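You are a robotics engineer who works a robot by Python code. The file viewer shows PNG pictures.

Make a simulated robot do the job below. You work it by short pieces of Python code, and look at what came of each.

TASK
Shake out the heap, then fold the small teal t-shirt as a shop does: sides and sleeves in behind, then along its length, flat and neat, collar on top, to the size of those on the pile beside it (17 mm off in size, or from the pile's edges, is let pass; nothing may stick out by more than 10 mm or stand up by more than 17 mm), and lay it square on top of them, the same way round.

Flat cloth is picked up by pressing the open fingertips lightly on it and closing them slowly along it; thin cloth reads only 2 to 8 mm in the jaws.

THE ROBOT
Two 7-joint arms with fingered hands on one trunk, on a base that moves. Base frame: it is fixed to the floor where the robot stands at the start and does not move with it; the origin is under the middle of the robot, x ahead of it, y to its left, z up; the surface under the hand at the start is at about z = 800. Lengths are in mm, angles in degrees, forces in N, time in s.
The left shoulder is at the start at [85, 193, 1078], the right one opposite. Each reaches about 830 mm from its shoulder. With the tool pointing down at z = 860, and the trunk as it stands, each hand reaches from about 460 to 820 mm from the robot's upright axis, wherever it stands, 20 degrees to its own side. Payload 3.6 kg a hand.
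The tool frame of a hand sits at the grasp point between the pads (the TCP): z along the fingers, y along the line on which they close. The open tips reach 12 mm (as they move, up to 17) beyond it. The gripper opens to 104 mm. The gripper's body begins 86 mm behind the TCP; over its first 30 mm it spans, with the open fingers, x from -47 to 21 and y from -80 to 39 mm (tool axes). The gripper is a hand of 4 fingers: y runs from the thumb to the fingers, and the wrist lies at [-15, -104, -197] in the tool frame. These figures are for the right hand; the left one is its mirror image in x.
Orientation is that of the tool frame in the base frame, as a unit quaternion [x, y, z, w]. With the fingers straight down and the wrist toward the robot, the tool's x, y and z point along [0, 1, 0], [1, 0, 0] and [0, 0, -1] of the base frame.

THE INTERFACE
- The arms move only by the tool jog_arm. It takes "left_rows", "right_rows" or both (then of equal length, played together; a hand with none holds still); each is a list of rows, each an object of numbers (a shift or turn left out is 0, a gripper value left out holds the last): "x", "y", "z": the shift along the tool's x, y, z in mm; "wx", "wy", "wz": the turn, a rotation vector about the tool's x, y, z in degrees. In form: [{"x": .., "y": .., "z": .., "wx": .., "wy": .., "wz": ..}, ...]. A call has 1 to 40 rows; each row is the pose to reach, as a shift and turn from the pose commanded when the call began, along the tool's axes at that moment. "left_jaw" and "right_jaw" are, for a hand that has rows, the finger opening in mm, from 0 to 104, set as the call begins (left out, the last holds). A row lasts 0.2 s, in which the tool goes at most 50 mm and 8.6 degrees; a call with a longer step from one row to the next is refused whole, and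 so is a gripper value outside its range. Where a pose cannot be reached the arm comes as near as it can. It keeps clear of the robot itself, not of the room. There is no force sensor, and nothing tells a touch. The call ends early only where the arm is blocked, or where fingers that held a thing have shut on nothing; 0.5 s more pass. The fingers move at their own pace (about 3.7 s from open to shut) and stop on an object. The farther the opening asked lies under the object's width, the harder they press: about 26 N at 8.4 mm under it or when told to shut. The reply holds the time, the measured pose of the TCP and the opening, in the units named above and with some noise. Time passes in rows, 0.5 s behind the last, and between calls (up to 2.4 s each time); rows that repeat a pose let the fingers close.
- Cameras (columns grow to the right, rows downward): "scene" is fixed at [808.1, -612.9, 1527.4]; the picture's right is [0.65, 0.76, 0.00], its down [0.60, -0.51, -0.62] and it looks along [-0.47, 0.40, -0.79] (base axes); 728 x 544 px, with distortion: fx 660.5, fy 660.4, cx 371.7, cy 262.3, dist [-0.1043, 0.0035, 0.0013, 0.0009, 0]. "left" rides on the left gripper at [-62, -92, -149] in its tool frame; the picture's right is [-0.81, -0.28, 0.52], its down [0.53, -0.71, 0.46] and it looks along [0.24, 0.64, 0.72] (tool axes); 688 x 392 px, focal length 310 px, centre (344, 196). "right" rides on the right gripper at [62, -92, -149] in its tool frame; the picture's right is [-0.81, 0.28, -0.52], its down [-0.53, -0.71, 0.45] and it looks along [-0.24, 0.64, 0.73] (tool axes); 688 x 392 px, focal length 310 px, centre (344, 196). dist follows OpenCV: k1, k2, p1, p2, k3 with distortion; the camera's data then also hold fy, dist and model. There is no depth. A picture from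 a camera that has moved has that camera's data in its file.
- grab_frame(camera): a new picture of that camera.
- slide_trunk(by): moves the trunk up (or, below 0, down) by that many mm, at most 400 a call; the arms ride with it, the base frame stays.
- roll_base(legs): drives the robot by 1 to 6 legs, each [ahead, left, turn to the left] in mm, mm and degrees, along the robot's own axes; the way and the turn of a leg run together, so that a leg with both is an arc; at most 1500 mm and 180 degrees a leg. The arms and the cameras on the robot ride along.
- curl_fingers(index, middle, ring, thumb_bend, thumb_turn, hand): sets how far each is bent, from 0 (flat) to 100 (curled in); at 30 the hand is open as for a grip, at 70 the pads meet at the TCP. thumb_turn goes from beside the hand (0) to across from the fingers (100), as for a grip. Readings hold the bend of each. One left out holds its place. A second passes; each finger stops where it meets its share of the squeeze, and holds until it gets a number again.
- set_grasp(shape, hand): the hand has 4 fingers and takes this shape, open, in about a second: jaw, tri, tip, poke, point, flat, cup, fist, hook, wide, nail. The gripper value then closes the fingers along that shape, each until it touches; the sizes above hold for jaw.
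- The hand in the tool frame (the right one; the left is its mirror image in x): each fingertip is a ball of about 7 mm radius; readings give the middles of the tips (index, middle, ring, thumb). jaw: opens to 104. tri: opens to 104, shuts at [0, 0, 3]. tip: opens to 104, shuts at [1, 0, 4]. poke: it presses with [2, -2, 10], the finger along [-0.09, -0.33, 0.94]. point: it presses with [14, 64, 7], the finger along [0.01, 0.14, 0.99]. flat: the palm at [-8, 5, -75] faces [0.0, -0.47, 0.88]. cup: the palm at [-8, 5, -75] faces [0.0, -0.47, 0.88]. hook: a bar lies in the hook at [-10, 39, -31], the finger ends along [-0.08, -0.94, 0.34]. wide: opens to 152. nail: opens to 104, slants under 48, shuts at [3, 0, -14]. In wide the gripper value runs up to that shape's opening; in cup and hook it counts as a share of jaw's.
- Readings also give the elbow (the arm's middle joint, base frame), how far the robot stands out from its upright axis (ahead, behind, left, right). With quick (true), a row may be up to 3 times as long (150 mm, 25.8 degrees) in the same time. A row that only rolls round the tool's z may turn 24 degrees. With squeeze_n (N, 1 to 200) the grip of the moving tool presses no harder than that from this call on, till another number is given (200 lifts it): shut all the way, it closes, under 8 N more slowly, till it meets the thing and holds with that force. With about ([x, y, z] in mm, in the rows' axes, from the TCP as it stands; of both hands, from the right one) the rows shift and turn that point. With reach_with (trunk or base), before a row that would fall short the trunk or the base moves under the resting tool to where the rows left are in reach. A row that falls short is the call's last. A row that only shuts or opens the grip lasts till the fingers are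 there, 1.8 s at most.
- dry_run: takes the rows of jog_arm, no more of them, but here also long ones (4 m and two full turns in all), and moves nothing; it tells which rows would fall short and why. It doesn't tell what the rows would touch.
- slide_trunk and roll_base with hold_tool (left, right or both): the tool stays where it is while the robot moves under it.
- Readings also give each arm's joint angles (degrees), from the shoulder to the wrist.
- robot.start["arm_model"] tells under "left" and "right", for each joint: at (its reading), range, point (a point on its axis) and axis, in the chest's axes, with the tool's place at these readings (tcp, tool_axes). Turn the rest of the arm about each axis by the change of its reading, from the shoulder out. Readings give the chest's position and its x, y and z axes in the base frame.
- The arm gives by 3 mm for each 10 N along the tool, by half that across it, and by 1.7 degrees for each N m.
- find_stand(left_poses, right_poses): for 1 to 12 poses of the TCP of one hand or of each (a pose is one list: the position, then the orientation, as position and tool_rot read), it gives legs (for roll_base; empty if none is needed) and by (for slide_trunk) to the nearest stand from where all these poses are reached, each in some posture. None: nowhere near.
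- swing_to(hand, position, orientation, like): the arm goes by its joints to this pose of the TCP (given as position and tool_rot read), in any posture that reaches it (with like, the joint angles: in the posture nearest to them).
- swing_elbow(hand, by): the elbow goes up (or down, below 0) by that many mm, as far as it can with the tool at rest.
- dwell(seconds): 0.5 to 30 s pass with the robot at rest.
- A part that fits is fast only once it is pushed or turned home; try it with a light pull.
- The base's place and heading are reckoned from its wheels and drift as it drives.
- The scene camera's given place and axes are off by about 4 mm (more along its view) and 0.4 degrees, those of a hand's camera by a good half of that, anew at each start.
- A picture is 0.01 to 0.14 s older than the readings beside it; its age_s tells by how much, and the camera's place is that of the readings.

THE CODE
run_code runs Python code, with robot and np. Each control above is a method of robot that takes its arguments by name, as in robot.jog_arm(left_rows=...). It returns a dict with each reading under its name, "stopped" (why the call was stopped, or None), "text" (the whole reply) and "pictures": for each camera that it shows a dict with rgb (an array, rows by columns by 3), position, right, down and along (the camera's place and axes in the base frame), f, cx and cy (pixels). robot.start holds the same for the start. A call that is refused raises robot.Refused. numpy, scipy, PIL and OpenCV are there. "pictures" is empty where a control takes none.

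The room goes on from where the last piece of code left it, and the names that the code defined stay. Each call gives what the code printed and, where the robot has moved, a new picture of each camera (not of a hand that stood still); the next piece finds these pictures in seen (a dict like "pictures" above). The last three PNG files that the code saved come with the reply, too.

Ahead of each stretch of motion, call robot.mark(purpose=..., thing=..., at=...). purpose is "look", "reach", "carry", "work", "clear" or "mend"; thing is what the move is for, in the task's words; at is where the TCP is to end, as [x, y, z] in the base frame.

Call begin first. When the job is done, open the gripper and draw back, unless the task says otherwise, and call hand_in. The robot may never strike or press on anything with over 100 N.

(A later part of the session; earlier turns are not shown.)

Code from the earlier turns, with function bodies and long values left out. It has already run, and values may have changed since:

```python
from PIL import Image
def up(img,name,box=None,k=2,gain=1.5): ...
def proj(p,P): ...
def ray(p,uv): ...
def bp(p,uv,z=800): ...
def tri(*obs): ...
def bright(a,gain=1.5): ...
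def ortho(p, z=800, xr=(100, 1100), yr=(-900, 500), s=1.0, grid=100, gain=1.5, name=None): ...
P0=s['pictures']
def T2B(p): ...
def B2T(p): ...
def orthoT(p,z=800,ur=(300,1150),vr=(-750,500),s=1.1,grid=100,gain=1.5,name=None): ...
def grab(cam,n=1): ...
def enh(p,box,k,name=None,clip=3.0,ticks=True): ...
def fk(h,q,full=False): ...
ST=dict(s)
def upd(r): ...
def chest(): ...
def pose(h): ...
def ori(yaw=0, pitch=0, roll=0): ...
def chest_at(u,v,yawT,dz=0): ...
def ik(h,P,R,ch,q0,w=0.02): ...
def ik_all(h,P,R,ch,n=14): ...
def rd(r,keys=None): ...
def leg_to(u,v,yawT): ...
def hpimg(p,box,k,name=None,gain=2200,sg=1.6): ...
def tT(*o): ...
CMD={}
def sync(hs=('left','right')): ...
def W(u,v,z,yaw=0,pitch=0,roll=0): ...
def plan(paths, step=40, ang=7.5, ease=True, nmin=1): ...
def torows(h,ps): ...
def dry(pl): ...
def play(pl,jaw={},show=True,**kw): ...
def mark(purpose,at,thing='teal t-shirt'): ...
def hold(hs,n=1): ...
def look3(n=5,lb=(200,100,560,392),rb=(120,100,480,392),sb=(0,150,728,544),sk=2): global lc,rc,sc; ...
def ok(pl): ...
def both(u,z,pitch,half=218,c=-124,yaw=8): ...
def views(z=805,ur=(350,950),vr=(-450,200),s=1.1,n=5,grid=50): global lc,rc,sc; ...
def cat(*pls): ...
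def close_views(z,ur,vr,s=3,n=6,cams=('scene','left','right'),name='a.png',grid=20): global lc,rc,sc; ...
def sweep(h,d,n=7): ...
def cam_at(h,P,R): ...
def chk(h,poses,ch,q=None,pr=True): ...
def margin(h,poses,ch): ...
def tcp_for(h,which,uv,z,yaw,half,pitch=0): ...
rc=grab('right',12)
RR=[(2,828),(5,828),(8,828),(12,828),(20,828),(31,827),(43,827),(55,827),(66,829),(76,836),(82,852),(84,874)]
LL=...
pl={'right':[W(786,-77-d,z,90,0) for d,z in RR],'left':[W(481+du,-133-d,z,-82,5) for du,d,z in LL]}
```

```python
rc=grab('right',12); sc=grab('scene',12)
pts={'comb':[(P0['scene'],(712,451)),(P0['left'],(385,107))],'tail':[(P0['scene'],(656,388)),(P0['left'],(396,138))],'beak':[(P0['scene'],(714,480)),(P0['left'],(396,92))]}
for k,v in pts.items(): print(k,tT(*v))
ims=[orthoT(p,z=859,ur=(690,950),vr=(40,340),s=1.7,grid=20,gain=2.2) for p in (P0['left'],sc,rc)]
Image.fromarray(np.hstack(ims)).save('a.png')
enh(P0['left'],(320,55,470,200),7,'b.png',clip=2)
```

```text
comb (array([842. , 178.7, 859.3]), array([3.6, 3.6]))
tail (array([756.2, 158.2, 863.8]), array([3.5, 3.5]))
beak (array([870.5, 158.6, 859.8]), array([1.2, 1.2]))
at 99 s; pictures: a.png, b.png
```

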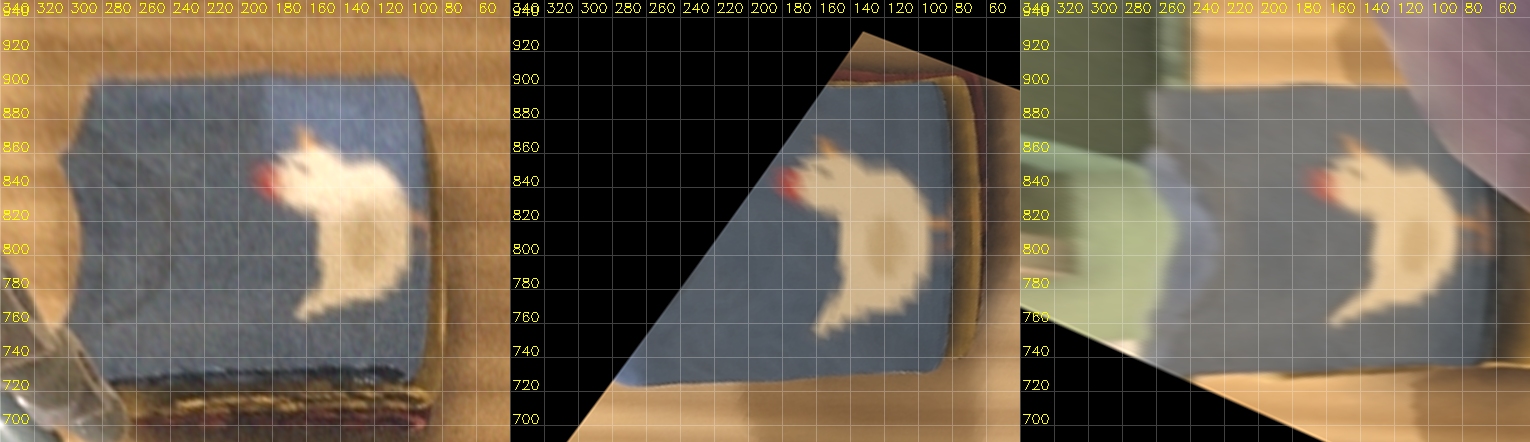

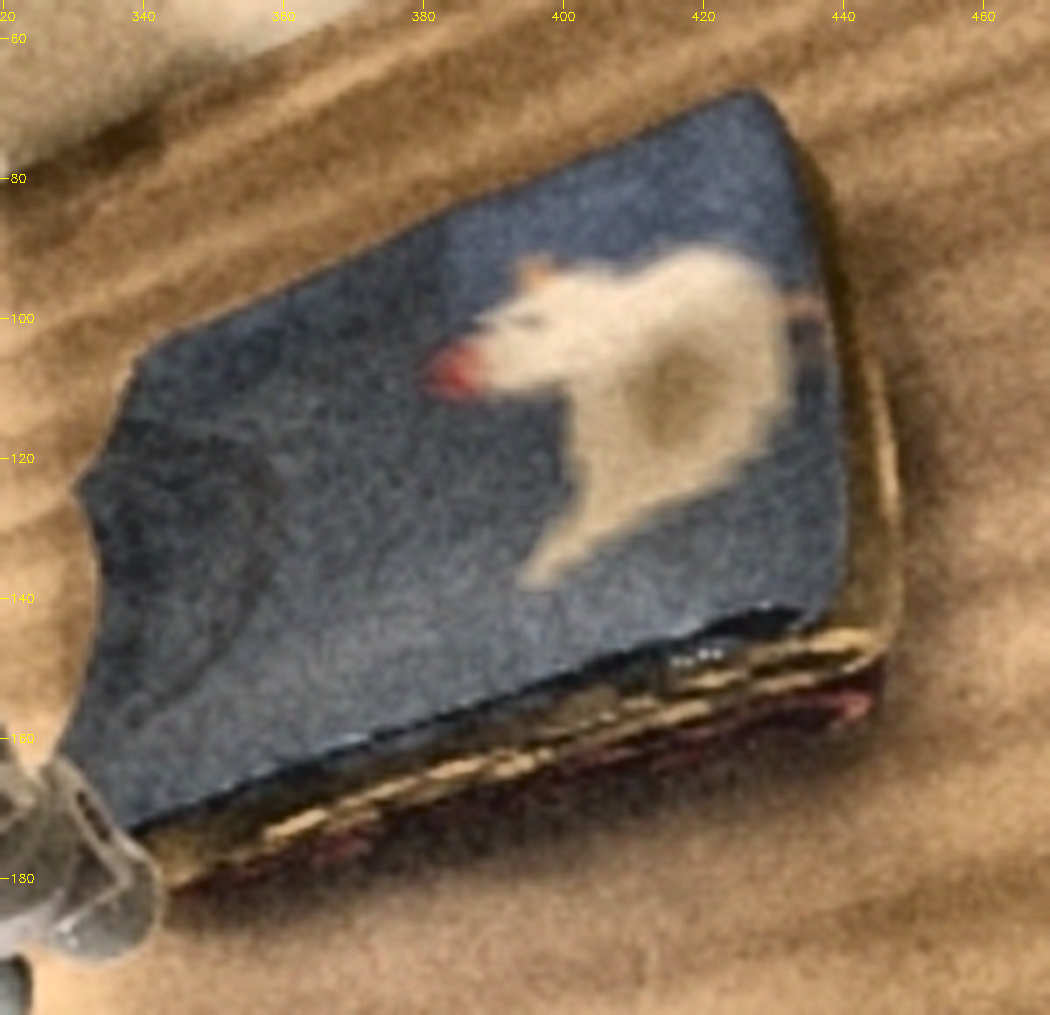

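```python
p1=plan({'left':[W(521,-112,862,-84,10),W(522,-101,836,-85,12),W(522,-101,824.5,-85,12)]},step=26)
Lp=p1['left']+[W(522,v,z,-85,12) for v,z in[(-105,824.5),(-112,824.5),(-119,824.5),(-125,824.5),(-127,826),(-127,842)]]+[W(535,-115,868,-80,10),W(556,-100,885,-73,8)]
Rp=plan({'right':[W(785,-205,872,12,3,5)]},step=40,ang=7.5,nmin=len(Lp))['right']
pl={'left':Lp,'right':Rp}; print(len(Lp),len(Rp))
if len(Lp)==len(Rp) and ok(pl):
    mark('work',T2B([522,-127,825]),'teal t-shirt: bring the left fold in to the pile width')
    r=play(pl,jaw={'left':34,'right':52})
    views(z=812,ur=(330,880),vr=(-350,150))
```

```text
13 13
dry 13 rows: every row is in reach
t 102.0 stopped None
left T [556.6 -99.6 884.8] ypr [-72.8   8.3  -0.1] open 33.9 q [115.  12. -84. 116.  74. -53.  13.] elb [ 470.  311. 1031.]
right T [ 785.8 -205.1  871.9] ypr [11.8  3.   5.1] open 50.2 q [-26.  97.  54. 115.  65. -51.  50.] elb [ 473. -461. 1093.]
base T [170.2 -32.4] 19.1 chest [ 239.  -13. 1088.] [0.8284, -0.0508, -0.5578]
NOTE ["left joints allow a turn about the tool's z of: [130.0, -130.0]", "right joints allow a turn about the tool's z of: [140.0, -190.0]"]
at 102 s; pictures: scene, right, left, a.png, b.png
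```

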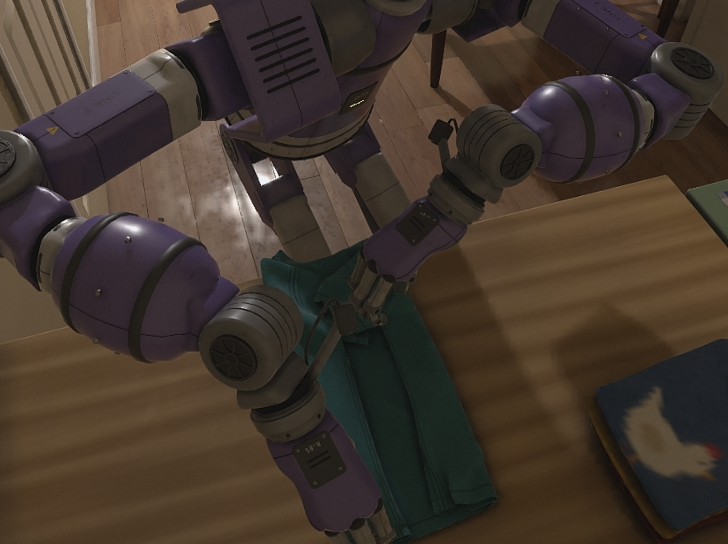

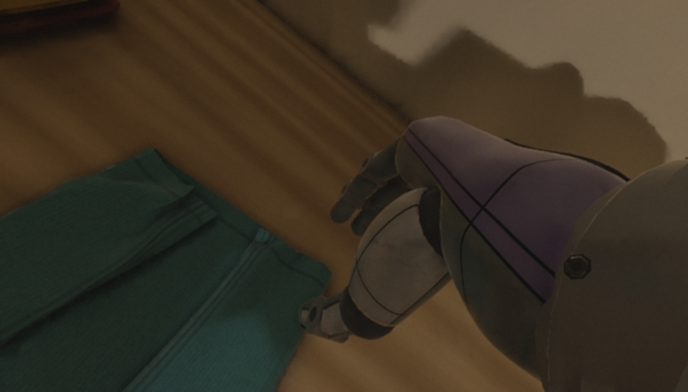

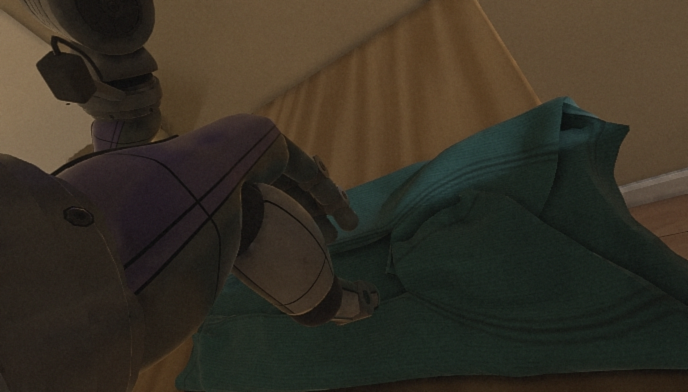

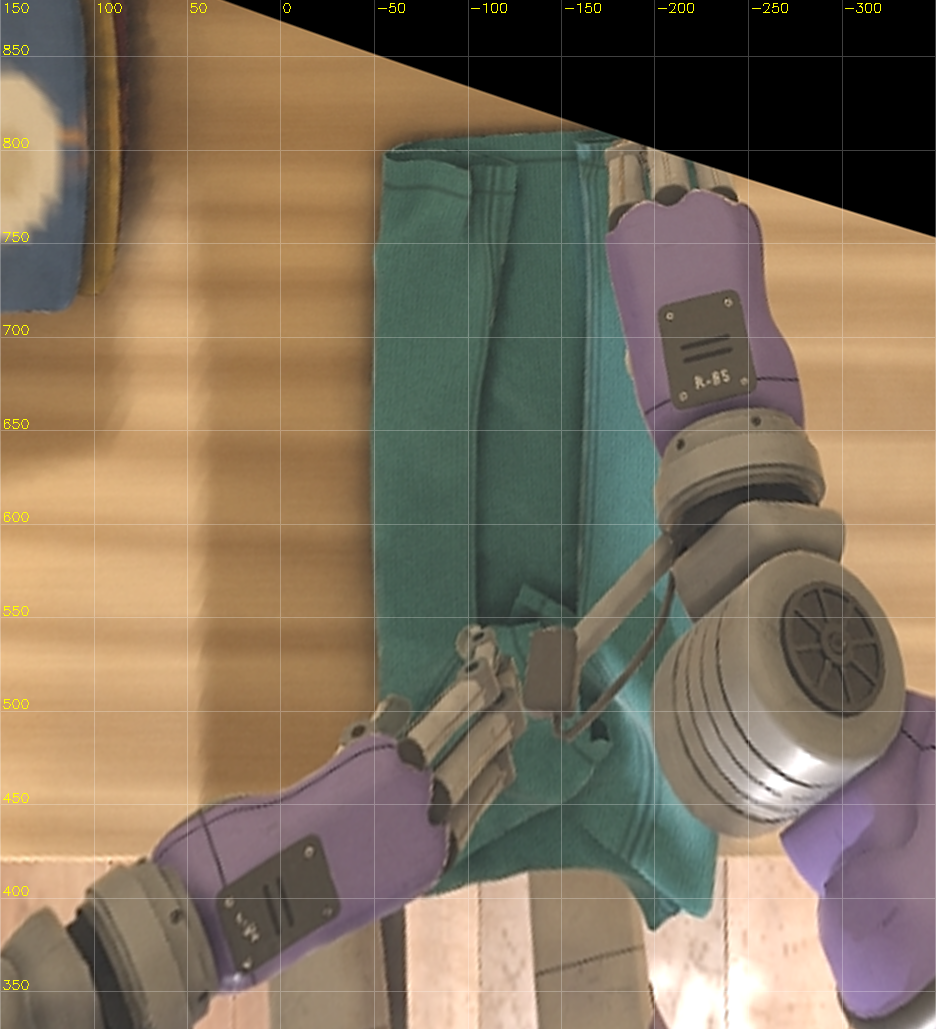

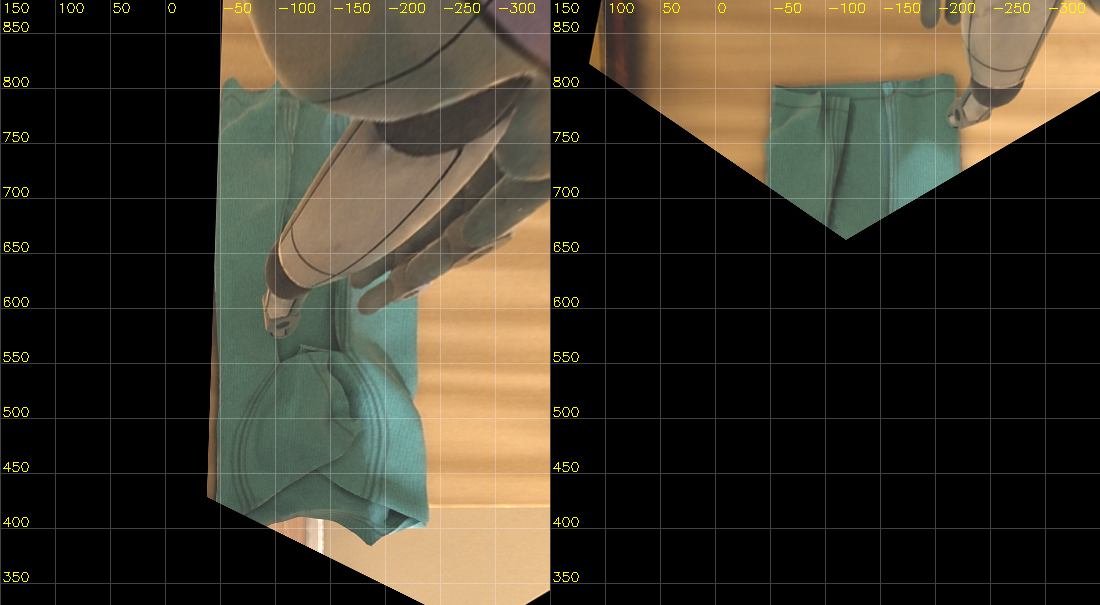

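```python
p1=plan({'left':[W(490,-92,872,-85,12),W(450,-91,845,-90,12),W(448,-91,823.5,-90,12)]},step=32)
Lp=p1['left']+[W(448,v,z,-90,12) for v,z in[(-95,823.5),(-103,823.5),(-112,823.5),(-120,824),(-125,826),(-125,843)]]+[W(465,-115,868,-85,10)]
keep=CMD['left']; CMD['left']=Lp[-1]
p2=plan({'left':[W(620,-70,895,-50,6,-2),W(778,-72,872,-12,3,-5)]},step=42); CMD['left']=keep
pl={'left':Lp+p2['left']}
if ok(pl):
    mark('work',T2B([448,-125,825]),'teal t-shirt: bring the left fold in to the pile width')
    r=play(pl,jaw={'left':34})
    views(z=812,ur=(330,880),vr=(-350,150))
```

```text
dry 24 rows: every row is in reach
t 107.4 stopped None
left T [778.1 -71.8 871.6] ypr [-11.8   3.1  -5. ] open 33.9 q [119.  -6. -86.  73.  55. -63.  56.] elb [ 501.  216. 1052.]
right T [ 785.6 -205.1  871.9] ypr [11.9  3.   5.1] open 50.2 q [-26.  97.  54. 115.  65. -51.  50.] elb [ 473. -461. 1092.]
base T [170.2 -32.4] 19.1 chest [ 239.  -13. 1088.] [0.8284, -0.0507, -0.5579]
NOTE ["left joints allow a turn about the tool's z of: [70.0, -40.0]"]
at 107 s; pictures: scene, left, a.png, b.png
```

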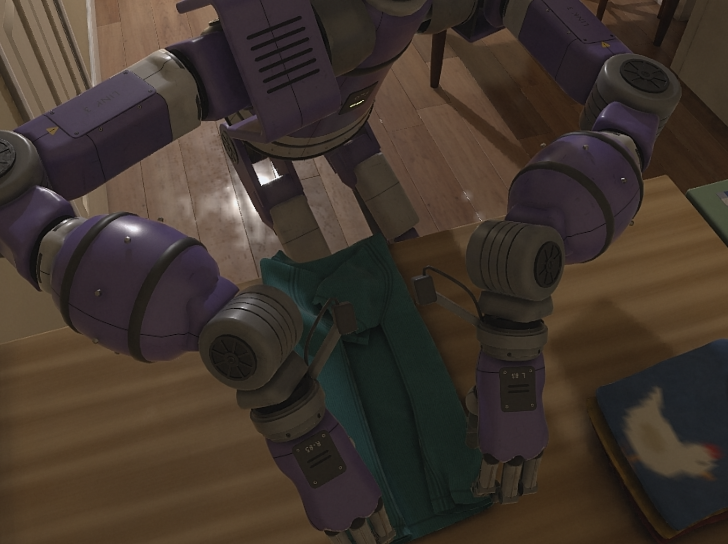

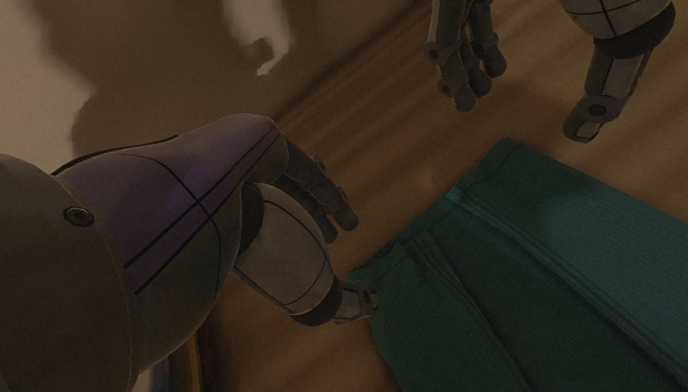

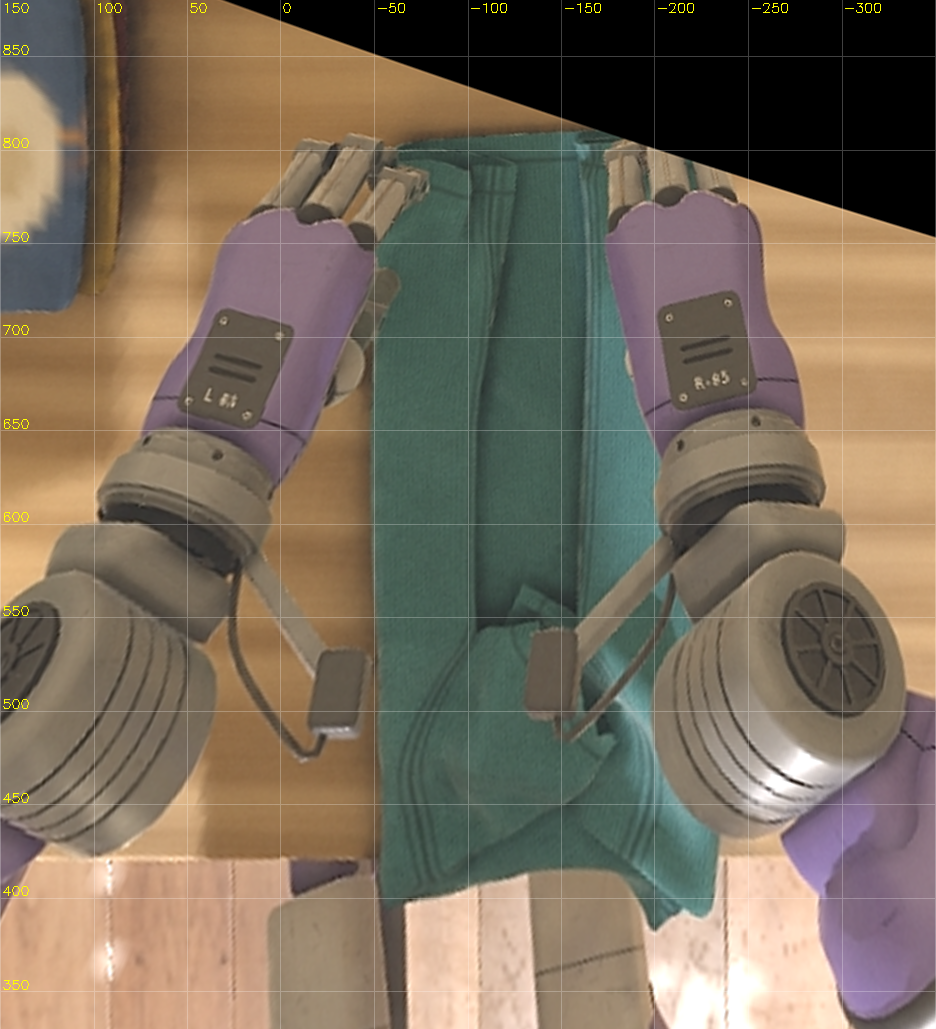

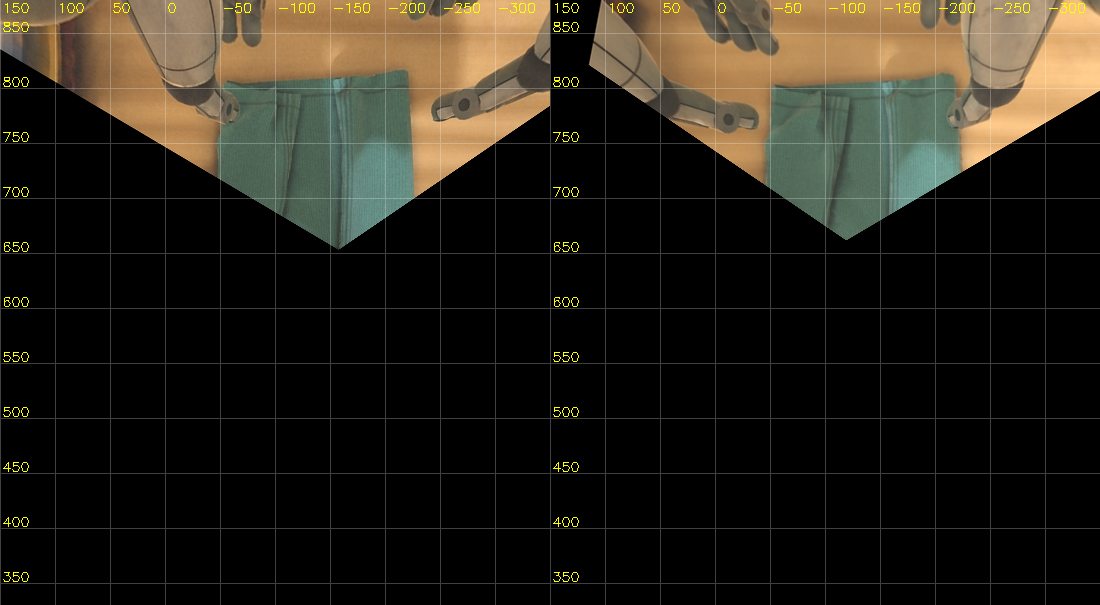

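```python
def gp(h,thumb,z,yaw,half,pitch,roll):
    d=B2T(ori(yaw,pitch,roll).apply([0,-half,3])); return (thumb[0]-d[0],thumb[1]-d[1],z,yaw,pitch,roll)
gl=gp('left',(754,-69),810,-10,33,2.5,-5); gr=gp('right',(763,-209),810,10,33,2.5,5); print(gl,gr)
def dz(g,d): return W(g[0],g[1],g[2]+d,*g[3:])
pl=plan({'left':[dz(gl,28),dz(gl,0)],'right':[dz(gr,28),dz(gr,0)]},step=16)
if ok(pl):
    mark('reach',pl['right'][-1][0],'hem of the teal t-shirt')
    r=play(pl,jaw={'left':52,'right':52})
    lc=grab('left',4); rc=grab('right',4); A=np.hstack([enh(lc,(280,170,500,350),3,clip=2),enh(rc,(190,170,410,350),3,clip=2)])
    r=play({'left':sweep('left',-22,9),'right':sweep('right',-22,9)},jaw={'left':0,'right':0}); print(ST['left_fingertips'],ST['right_fingertips'])
    lc=grab('left',4); rc=grab('right',4); B=np.hstack([enh(lc,(280,170,500,350),3,clip=2),enh(rc,(190,170,410,350),3,clip=2)])
    Image.fromarray(np.vstack([A,B])).save('a.png')
```

```text
(np.float64(786.3847478950352), np.float64(-74.44480403564243), 810, -10, 2.5, -5) (np.float64(795.3847478950352), np.float64(-203.55519596435755), 810, 10, 2.5, 5)
dry 6 rows: every row is in reach
t 109.0 stopped None
left T [786.1 -74.7 815.8] ypr [-10.2   2.3  -5.1] open 49.8 q [114.  -9. -89.  67.  51. -59.  56.] elb [ 500.  201. 1021.]
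right T [ 795.8 -202.4  814.4] ypr [10.1  2.4  5.2] open 50.7 q [-34. 101.  52. 111.  57. -43.  59.] elb [ 494. -448. 1089.]
base T [170.2 -32.4] 19.1 chest [ 238.  -12. 1086.] [0.8277, -0.051, -0.5588]
NOTE ["left joints allow a turn about the tool's z of: [60.0, -40.0]", "right joints allow a turn about the tool's z of: [150.0, -20.0]"]
  off left [-0.3 -0.2  5.8]
  off right [0.4 1.1 4.4]
t 111.3 stopped None
left T [766.2 -71.5 816.2] ypr [-10.2   2.7  -5. ] open 0.0 q [114.  -5. -90.  75.  48. -62.  61.] elb [ 497.  219. 1018.]
right T [ 774.7 -205.8  814.3] ypr [10.1  2.6  5.1] open 0.0 q [-33.  97.  51. 116.  54. -45.  60.] elb [ 477. -459. 1082.]
base T [170.3 -32.5] 19.1 chest [ 238.  -12. 1086.] [0.8275, -0.0509, -0.5591]
NOTE ["left joints allow a turn about the tool's z of: [80.0, -50.0]", "right joints allow a turn about the tool's z of: [140.0, -20.0]"]
  off left [ 1.5 -0.9  6.2]
  off right [1.  1.6 4.3]
[[-6.8, 2.7, 3.4], [11.8, 3.8, 5.2], [27.8, -0.3, 0.7], [1.0, -12.7, 4.0]] [[5.6, 4.8, 5.1], [-12.2, 5.3, 4.8], [-26.7, 0.9, -0.5], [-1.4, -13.8, 3.0]]
at 112 s; pictures: scene, right, left, a.png
```

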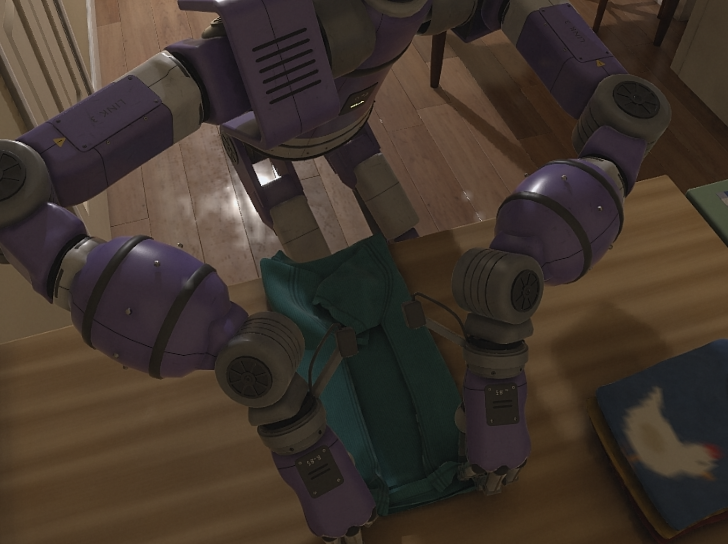

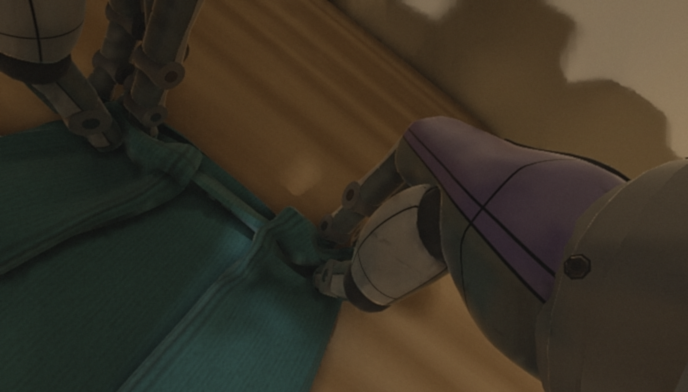

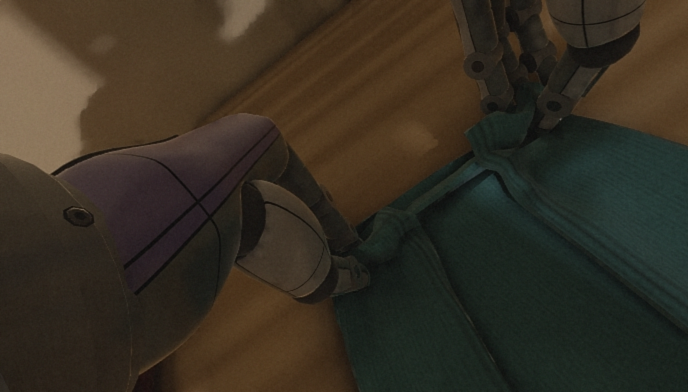

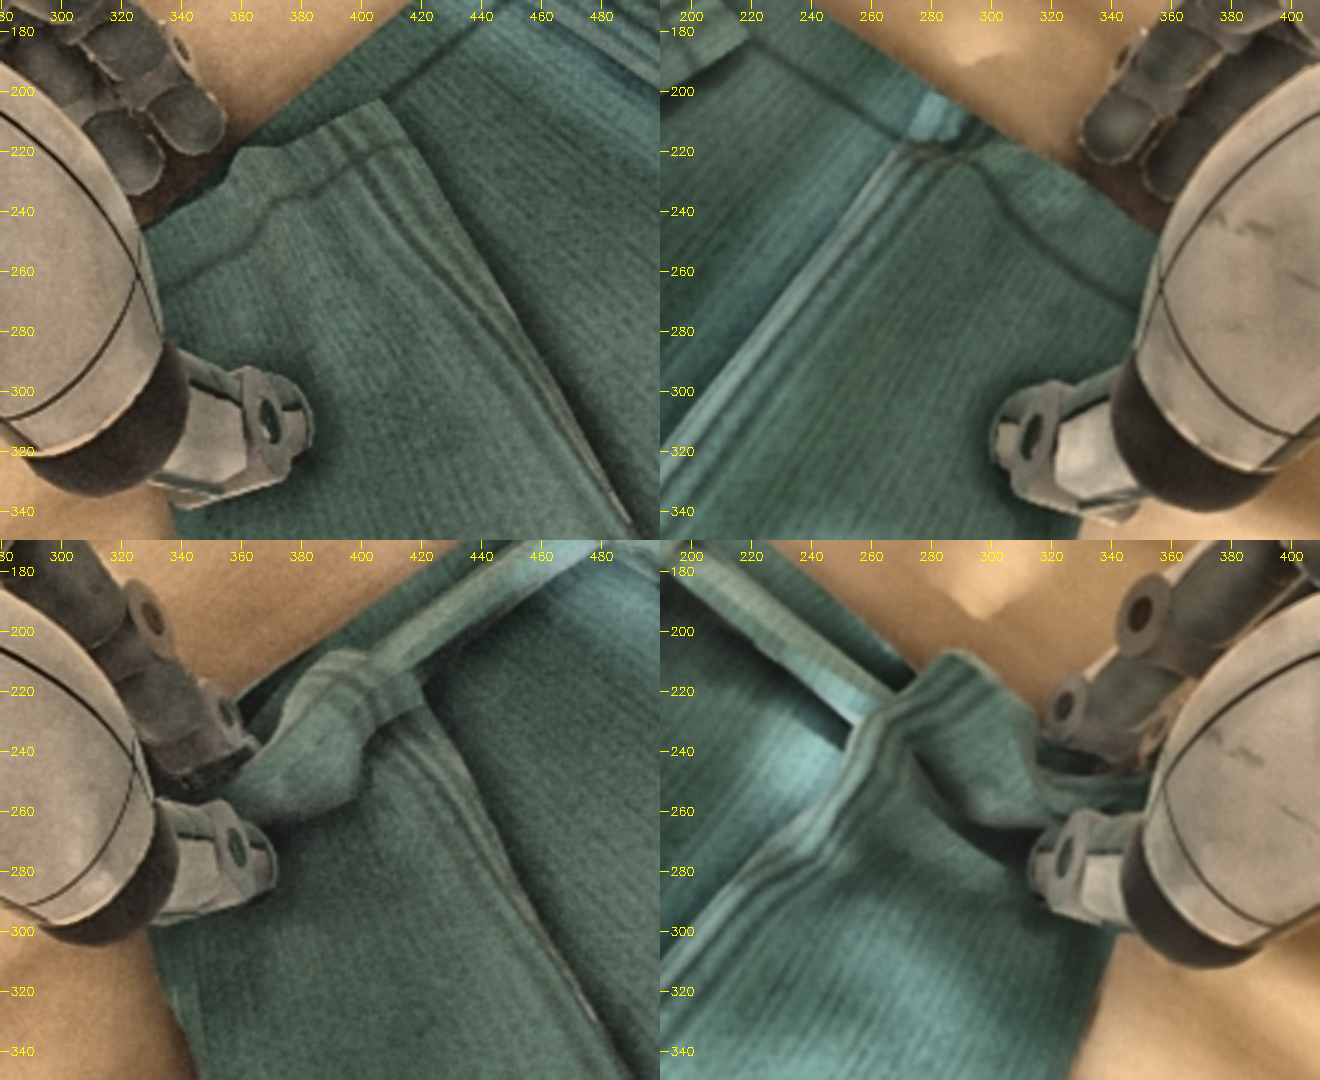

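```python
pl=plan({'left':[W(757,-71,842,-10,2,-5),W(708,-72,888,-10,2,-5)],'right':[W(766,-207,842,10,2,5),W(714,-209,888,10,2,5)]},step=28)
if ok(pl):
    mark('work',T2B([460,-212,842]),'teal t-shirt: fold along its length')
    r=play(pl); print(ST['left_fingertips'],ST['right_fingertips'])
    look3(lb=(280,0,660,392),rb=(30,0,410,392),sb=(200,200,560,544),sk=3)
```

```text
dry 5 rows: every row is in reach
t 113.6 stopped None
left T [708.3 -71.8 887.8] ypr [-10.1   2.1  -5. ] open 0.0 q [120.  -0. -86.  93.  52. -74.  69.] elb [ 496.  247. 1059.]
right T [ 714.5 -208.5  887.8] ypr [10.   2.   4.9] open 0.0 q [-22.  86.  57. 131.  62. -64.  54.] elb [ 427. -483. 1066.]
base T [170.2 -32.4] 19.1 chest [ 238.  -13. 1089.] [0.829, -0.0507, -0.557]
NOTE ["left joints allow a turn about the tool's z of: [110.0, -60.0]", "right joints allow a turn about the tool's z of: [120.0, -210.0]"]
[[-6.8, 2.7, 3.4], [12.5, 3.2, 4.1], [27.8, -0.3, 0.7], [0.2, -11.7, 4.0]] [[5.6, 4.8, 5.1], [-9.6, 6.2, 5.9], [-26.7, 0.9, -0.5], [-0.8, -10.2, 3.1]]
at 114 s; pictures: scene, right, left, a.png, b.png
```

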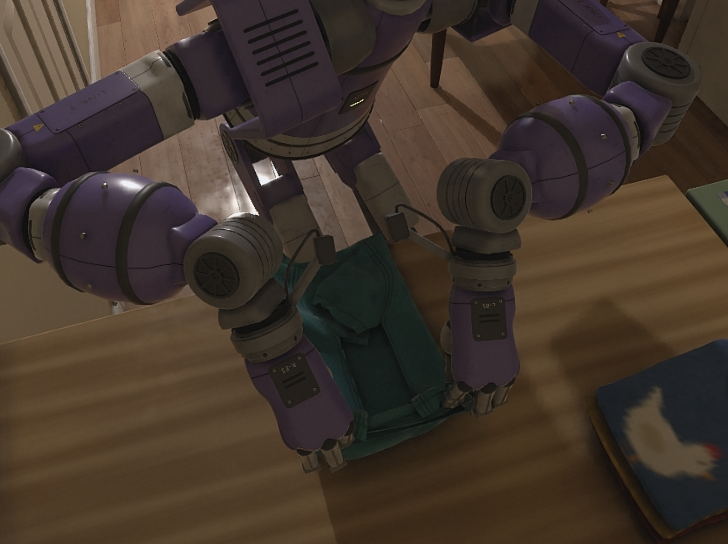

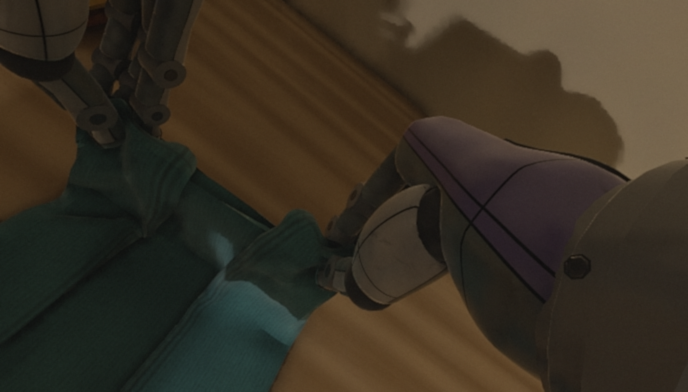

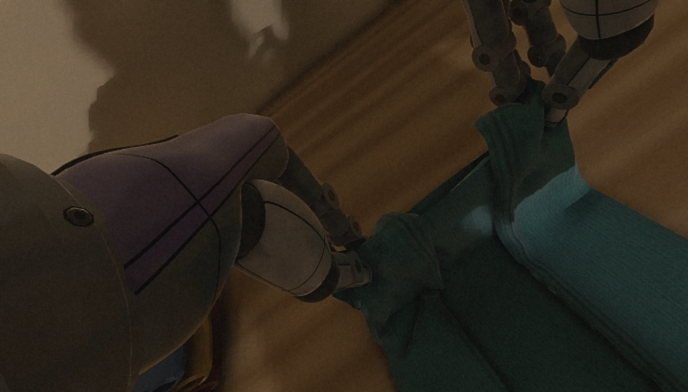

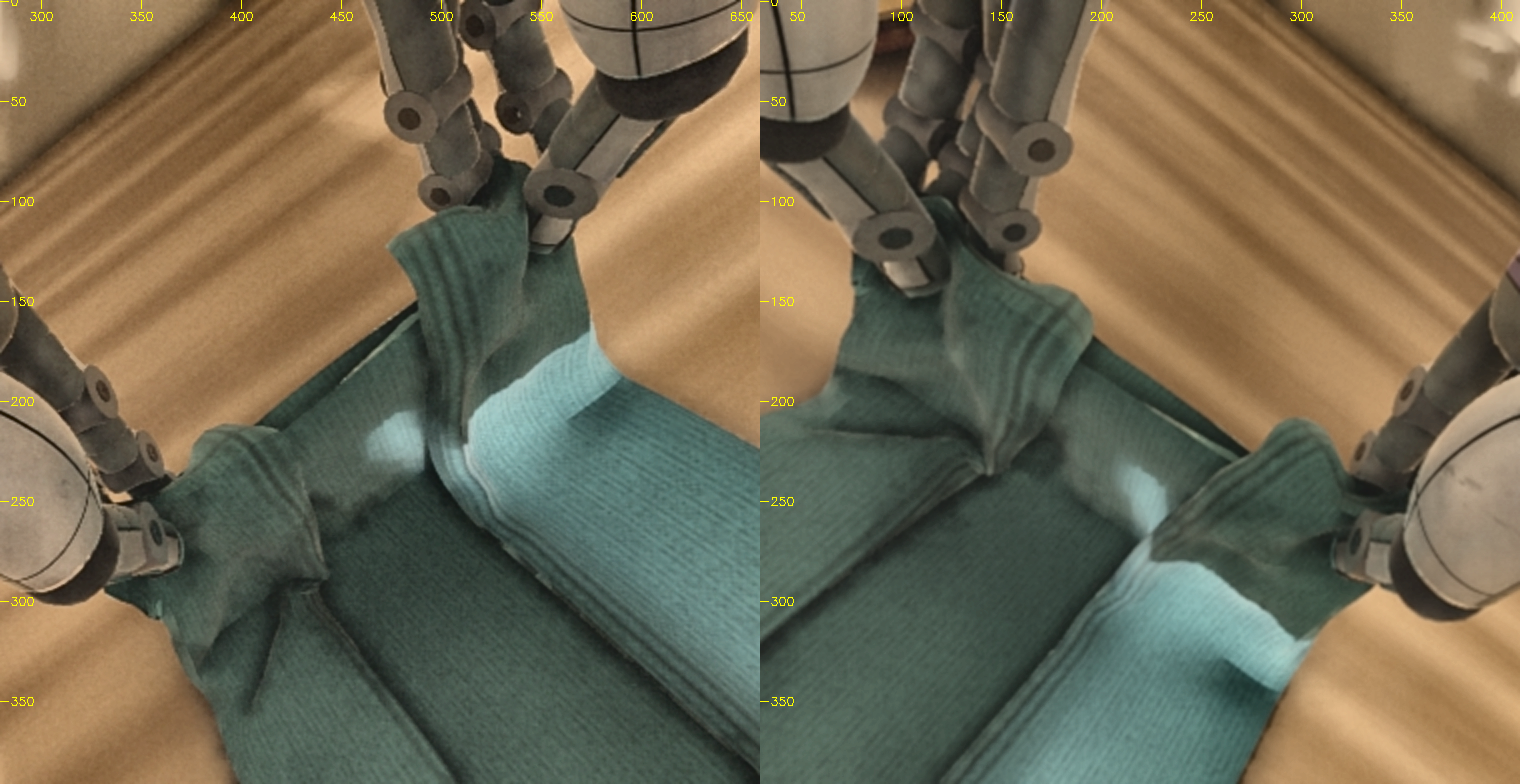

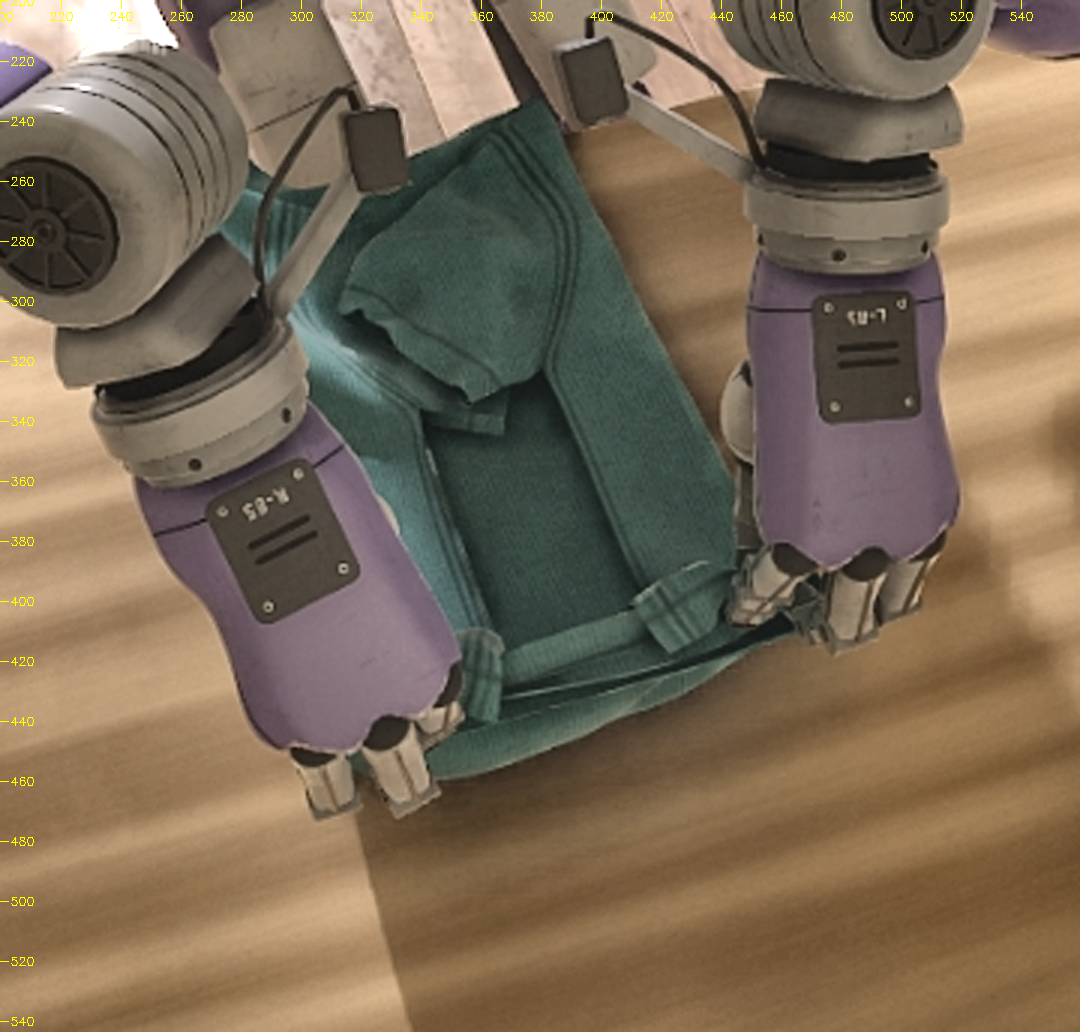

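```python
b=ST['robot x, y, heading']; bT=B2T([b[0],b[1],0])
r=robot.roll_base(legs=[leg_to(bT[0]-185,bT[1]-3,19.1)]); rd(r); sync()
views(z=815,ur=(330,780),vr=(-350,100),s=1.3)
```

```text
t 115.6 stopped None
left T [518.9 -72.3 888. ] ypr [-10.1   2.   -4.9] open 0.0 q [120.  -0. -86.  92.  53. -74.  69.] elb [ 306.  246. 1059.]
right T [ 525.2 -208.9  887.9] ypr [10.   1.9  4.9] open 0.0 q [-22.  86.  57. 131.  62. -64.  54.] elb [ 239. -483. 1066.]
base T [-14.6 -36.7] 19.0 chest [  48.  -14. 1089.] [0.8293, -0.0489, -0.5567]
at 116 s; pictures: scene, right, left, a.png, b.png
```

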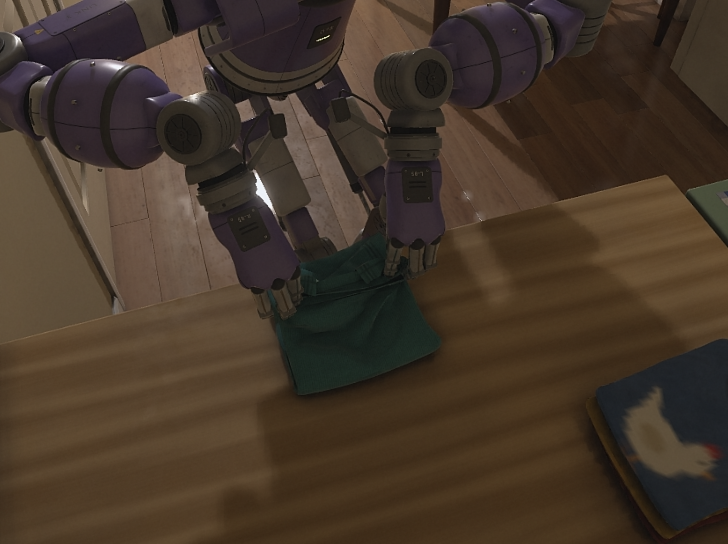

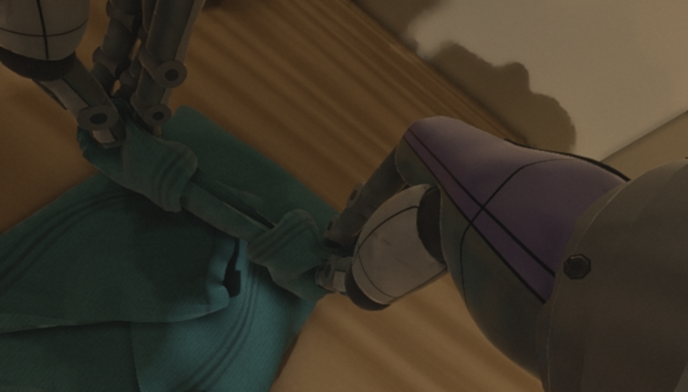

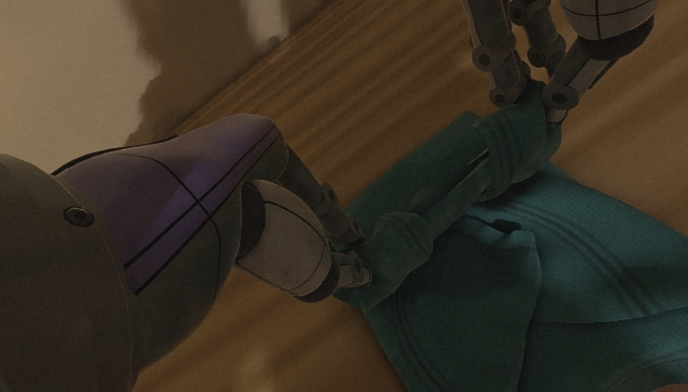

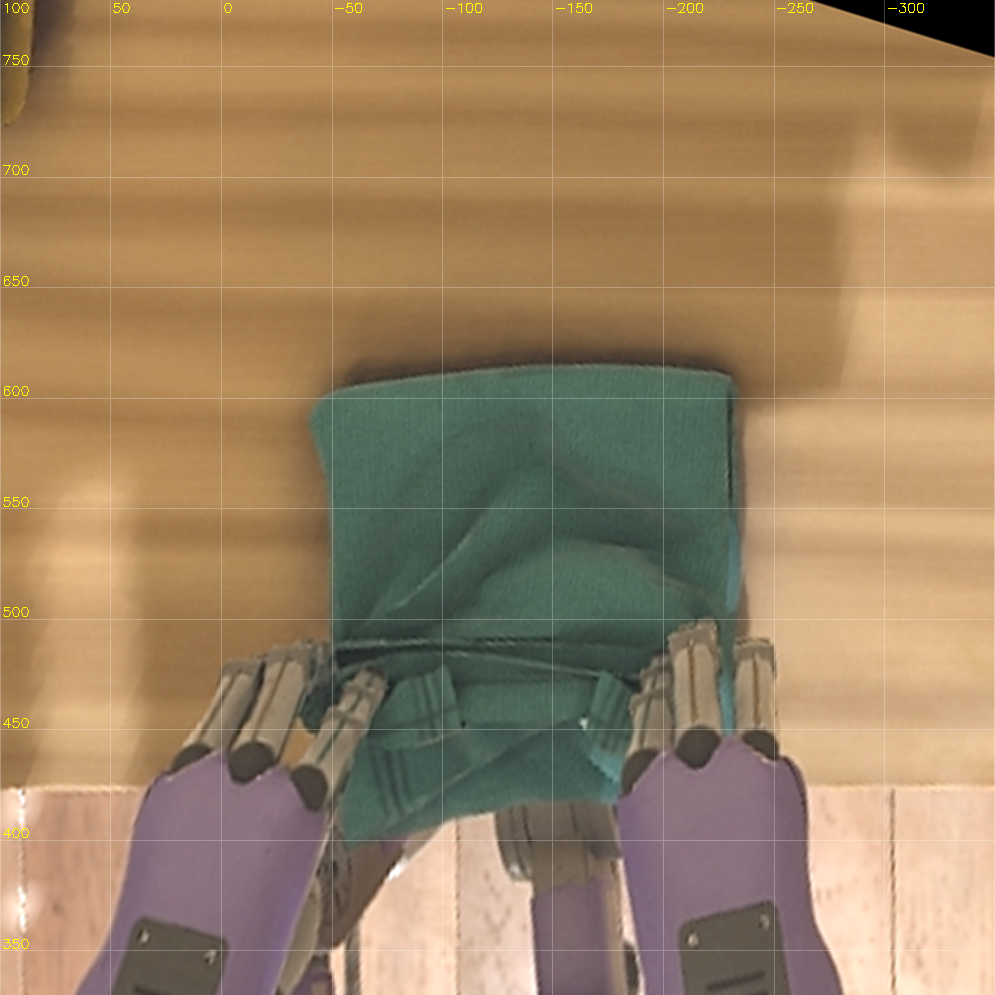

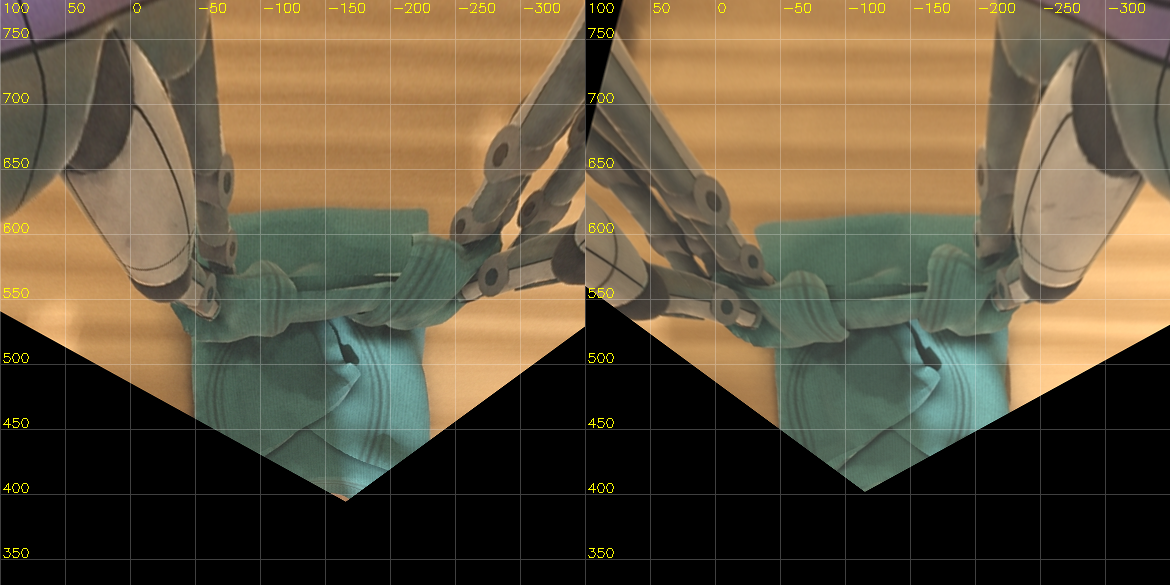

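```python
pl=plan({'left':[W(482,-73,872,-10,0,-5),W(452,-74,846,-10,0,-5)],'right':[W(487,-210,872,10,0,5),W(455,-211,846,10,0,5)]},step=22)
if ok(pl):
    r=play(pl); print(ST['left_fingertips'],ST['right_fingertips'])
    views(z=818,ur=(330,680),vr=(-300,20),s=1.7,grid=20)
```

```text
dry 5 rows: every row is in reach
t 117.1 stopped None
left T [451.7 -74.1 845.8] ypr [-10.1  -0.2  -5.3] open 0.0 q [116.   3. -90. 106.  48. -78.  79.] elb [ 299.  261. 1036.]
right T [ 454.6 -210.9  846.3] ypr [10.   0.1  5.1] open 0.0 q [-24.  74.  53. 144.  54. -66.  56.] elb [ 185. -495. 1031.]
base T [-15.  -36.8] 19.0 chest [  49.  -14. 1089.] [0.8292, -0.0488, -0.5569]
NOTE ["left joints allow a turn about the tool's z of: [140.0, -80.0]", "right joints allow a turn about the tool's z of: [0.0, -230.0]"]
[[-6.8, 2.7, 3.4], [12.5, 3.2, 4.1], [27.8, -0.3, 0.7], [0.2, -11.7, 4.0]] [[5.6, 4.8, 5.1], [-9.6, 6.2, 5.9], [-26.7, 0.9, -0.5], [-0.8, -10.2, 3.1]]
at 117 s; pictures: scene, right, left, a.png, b.png
```

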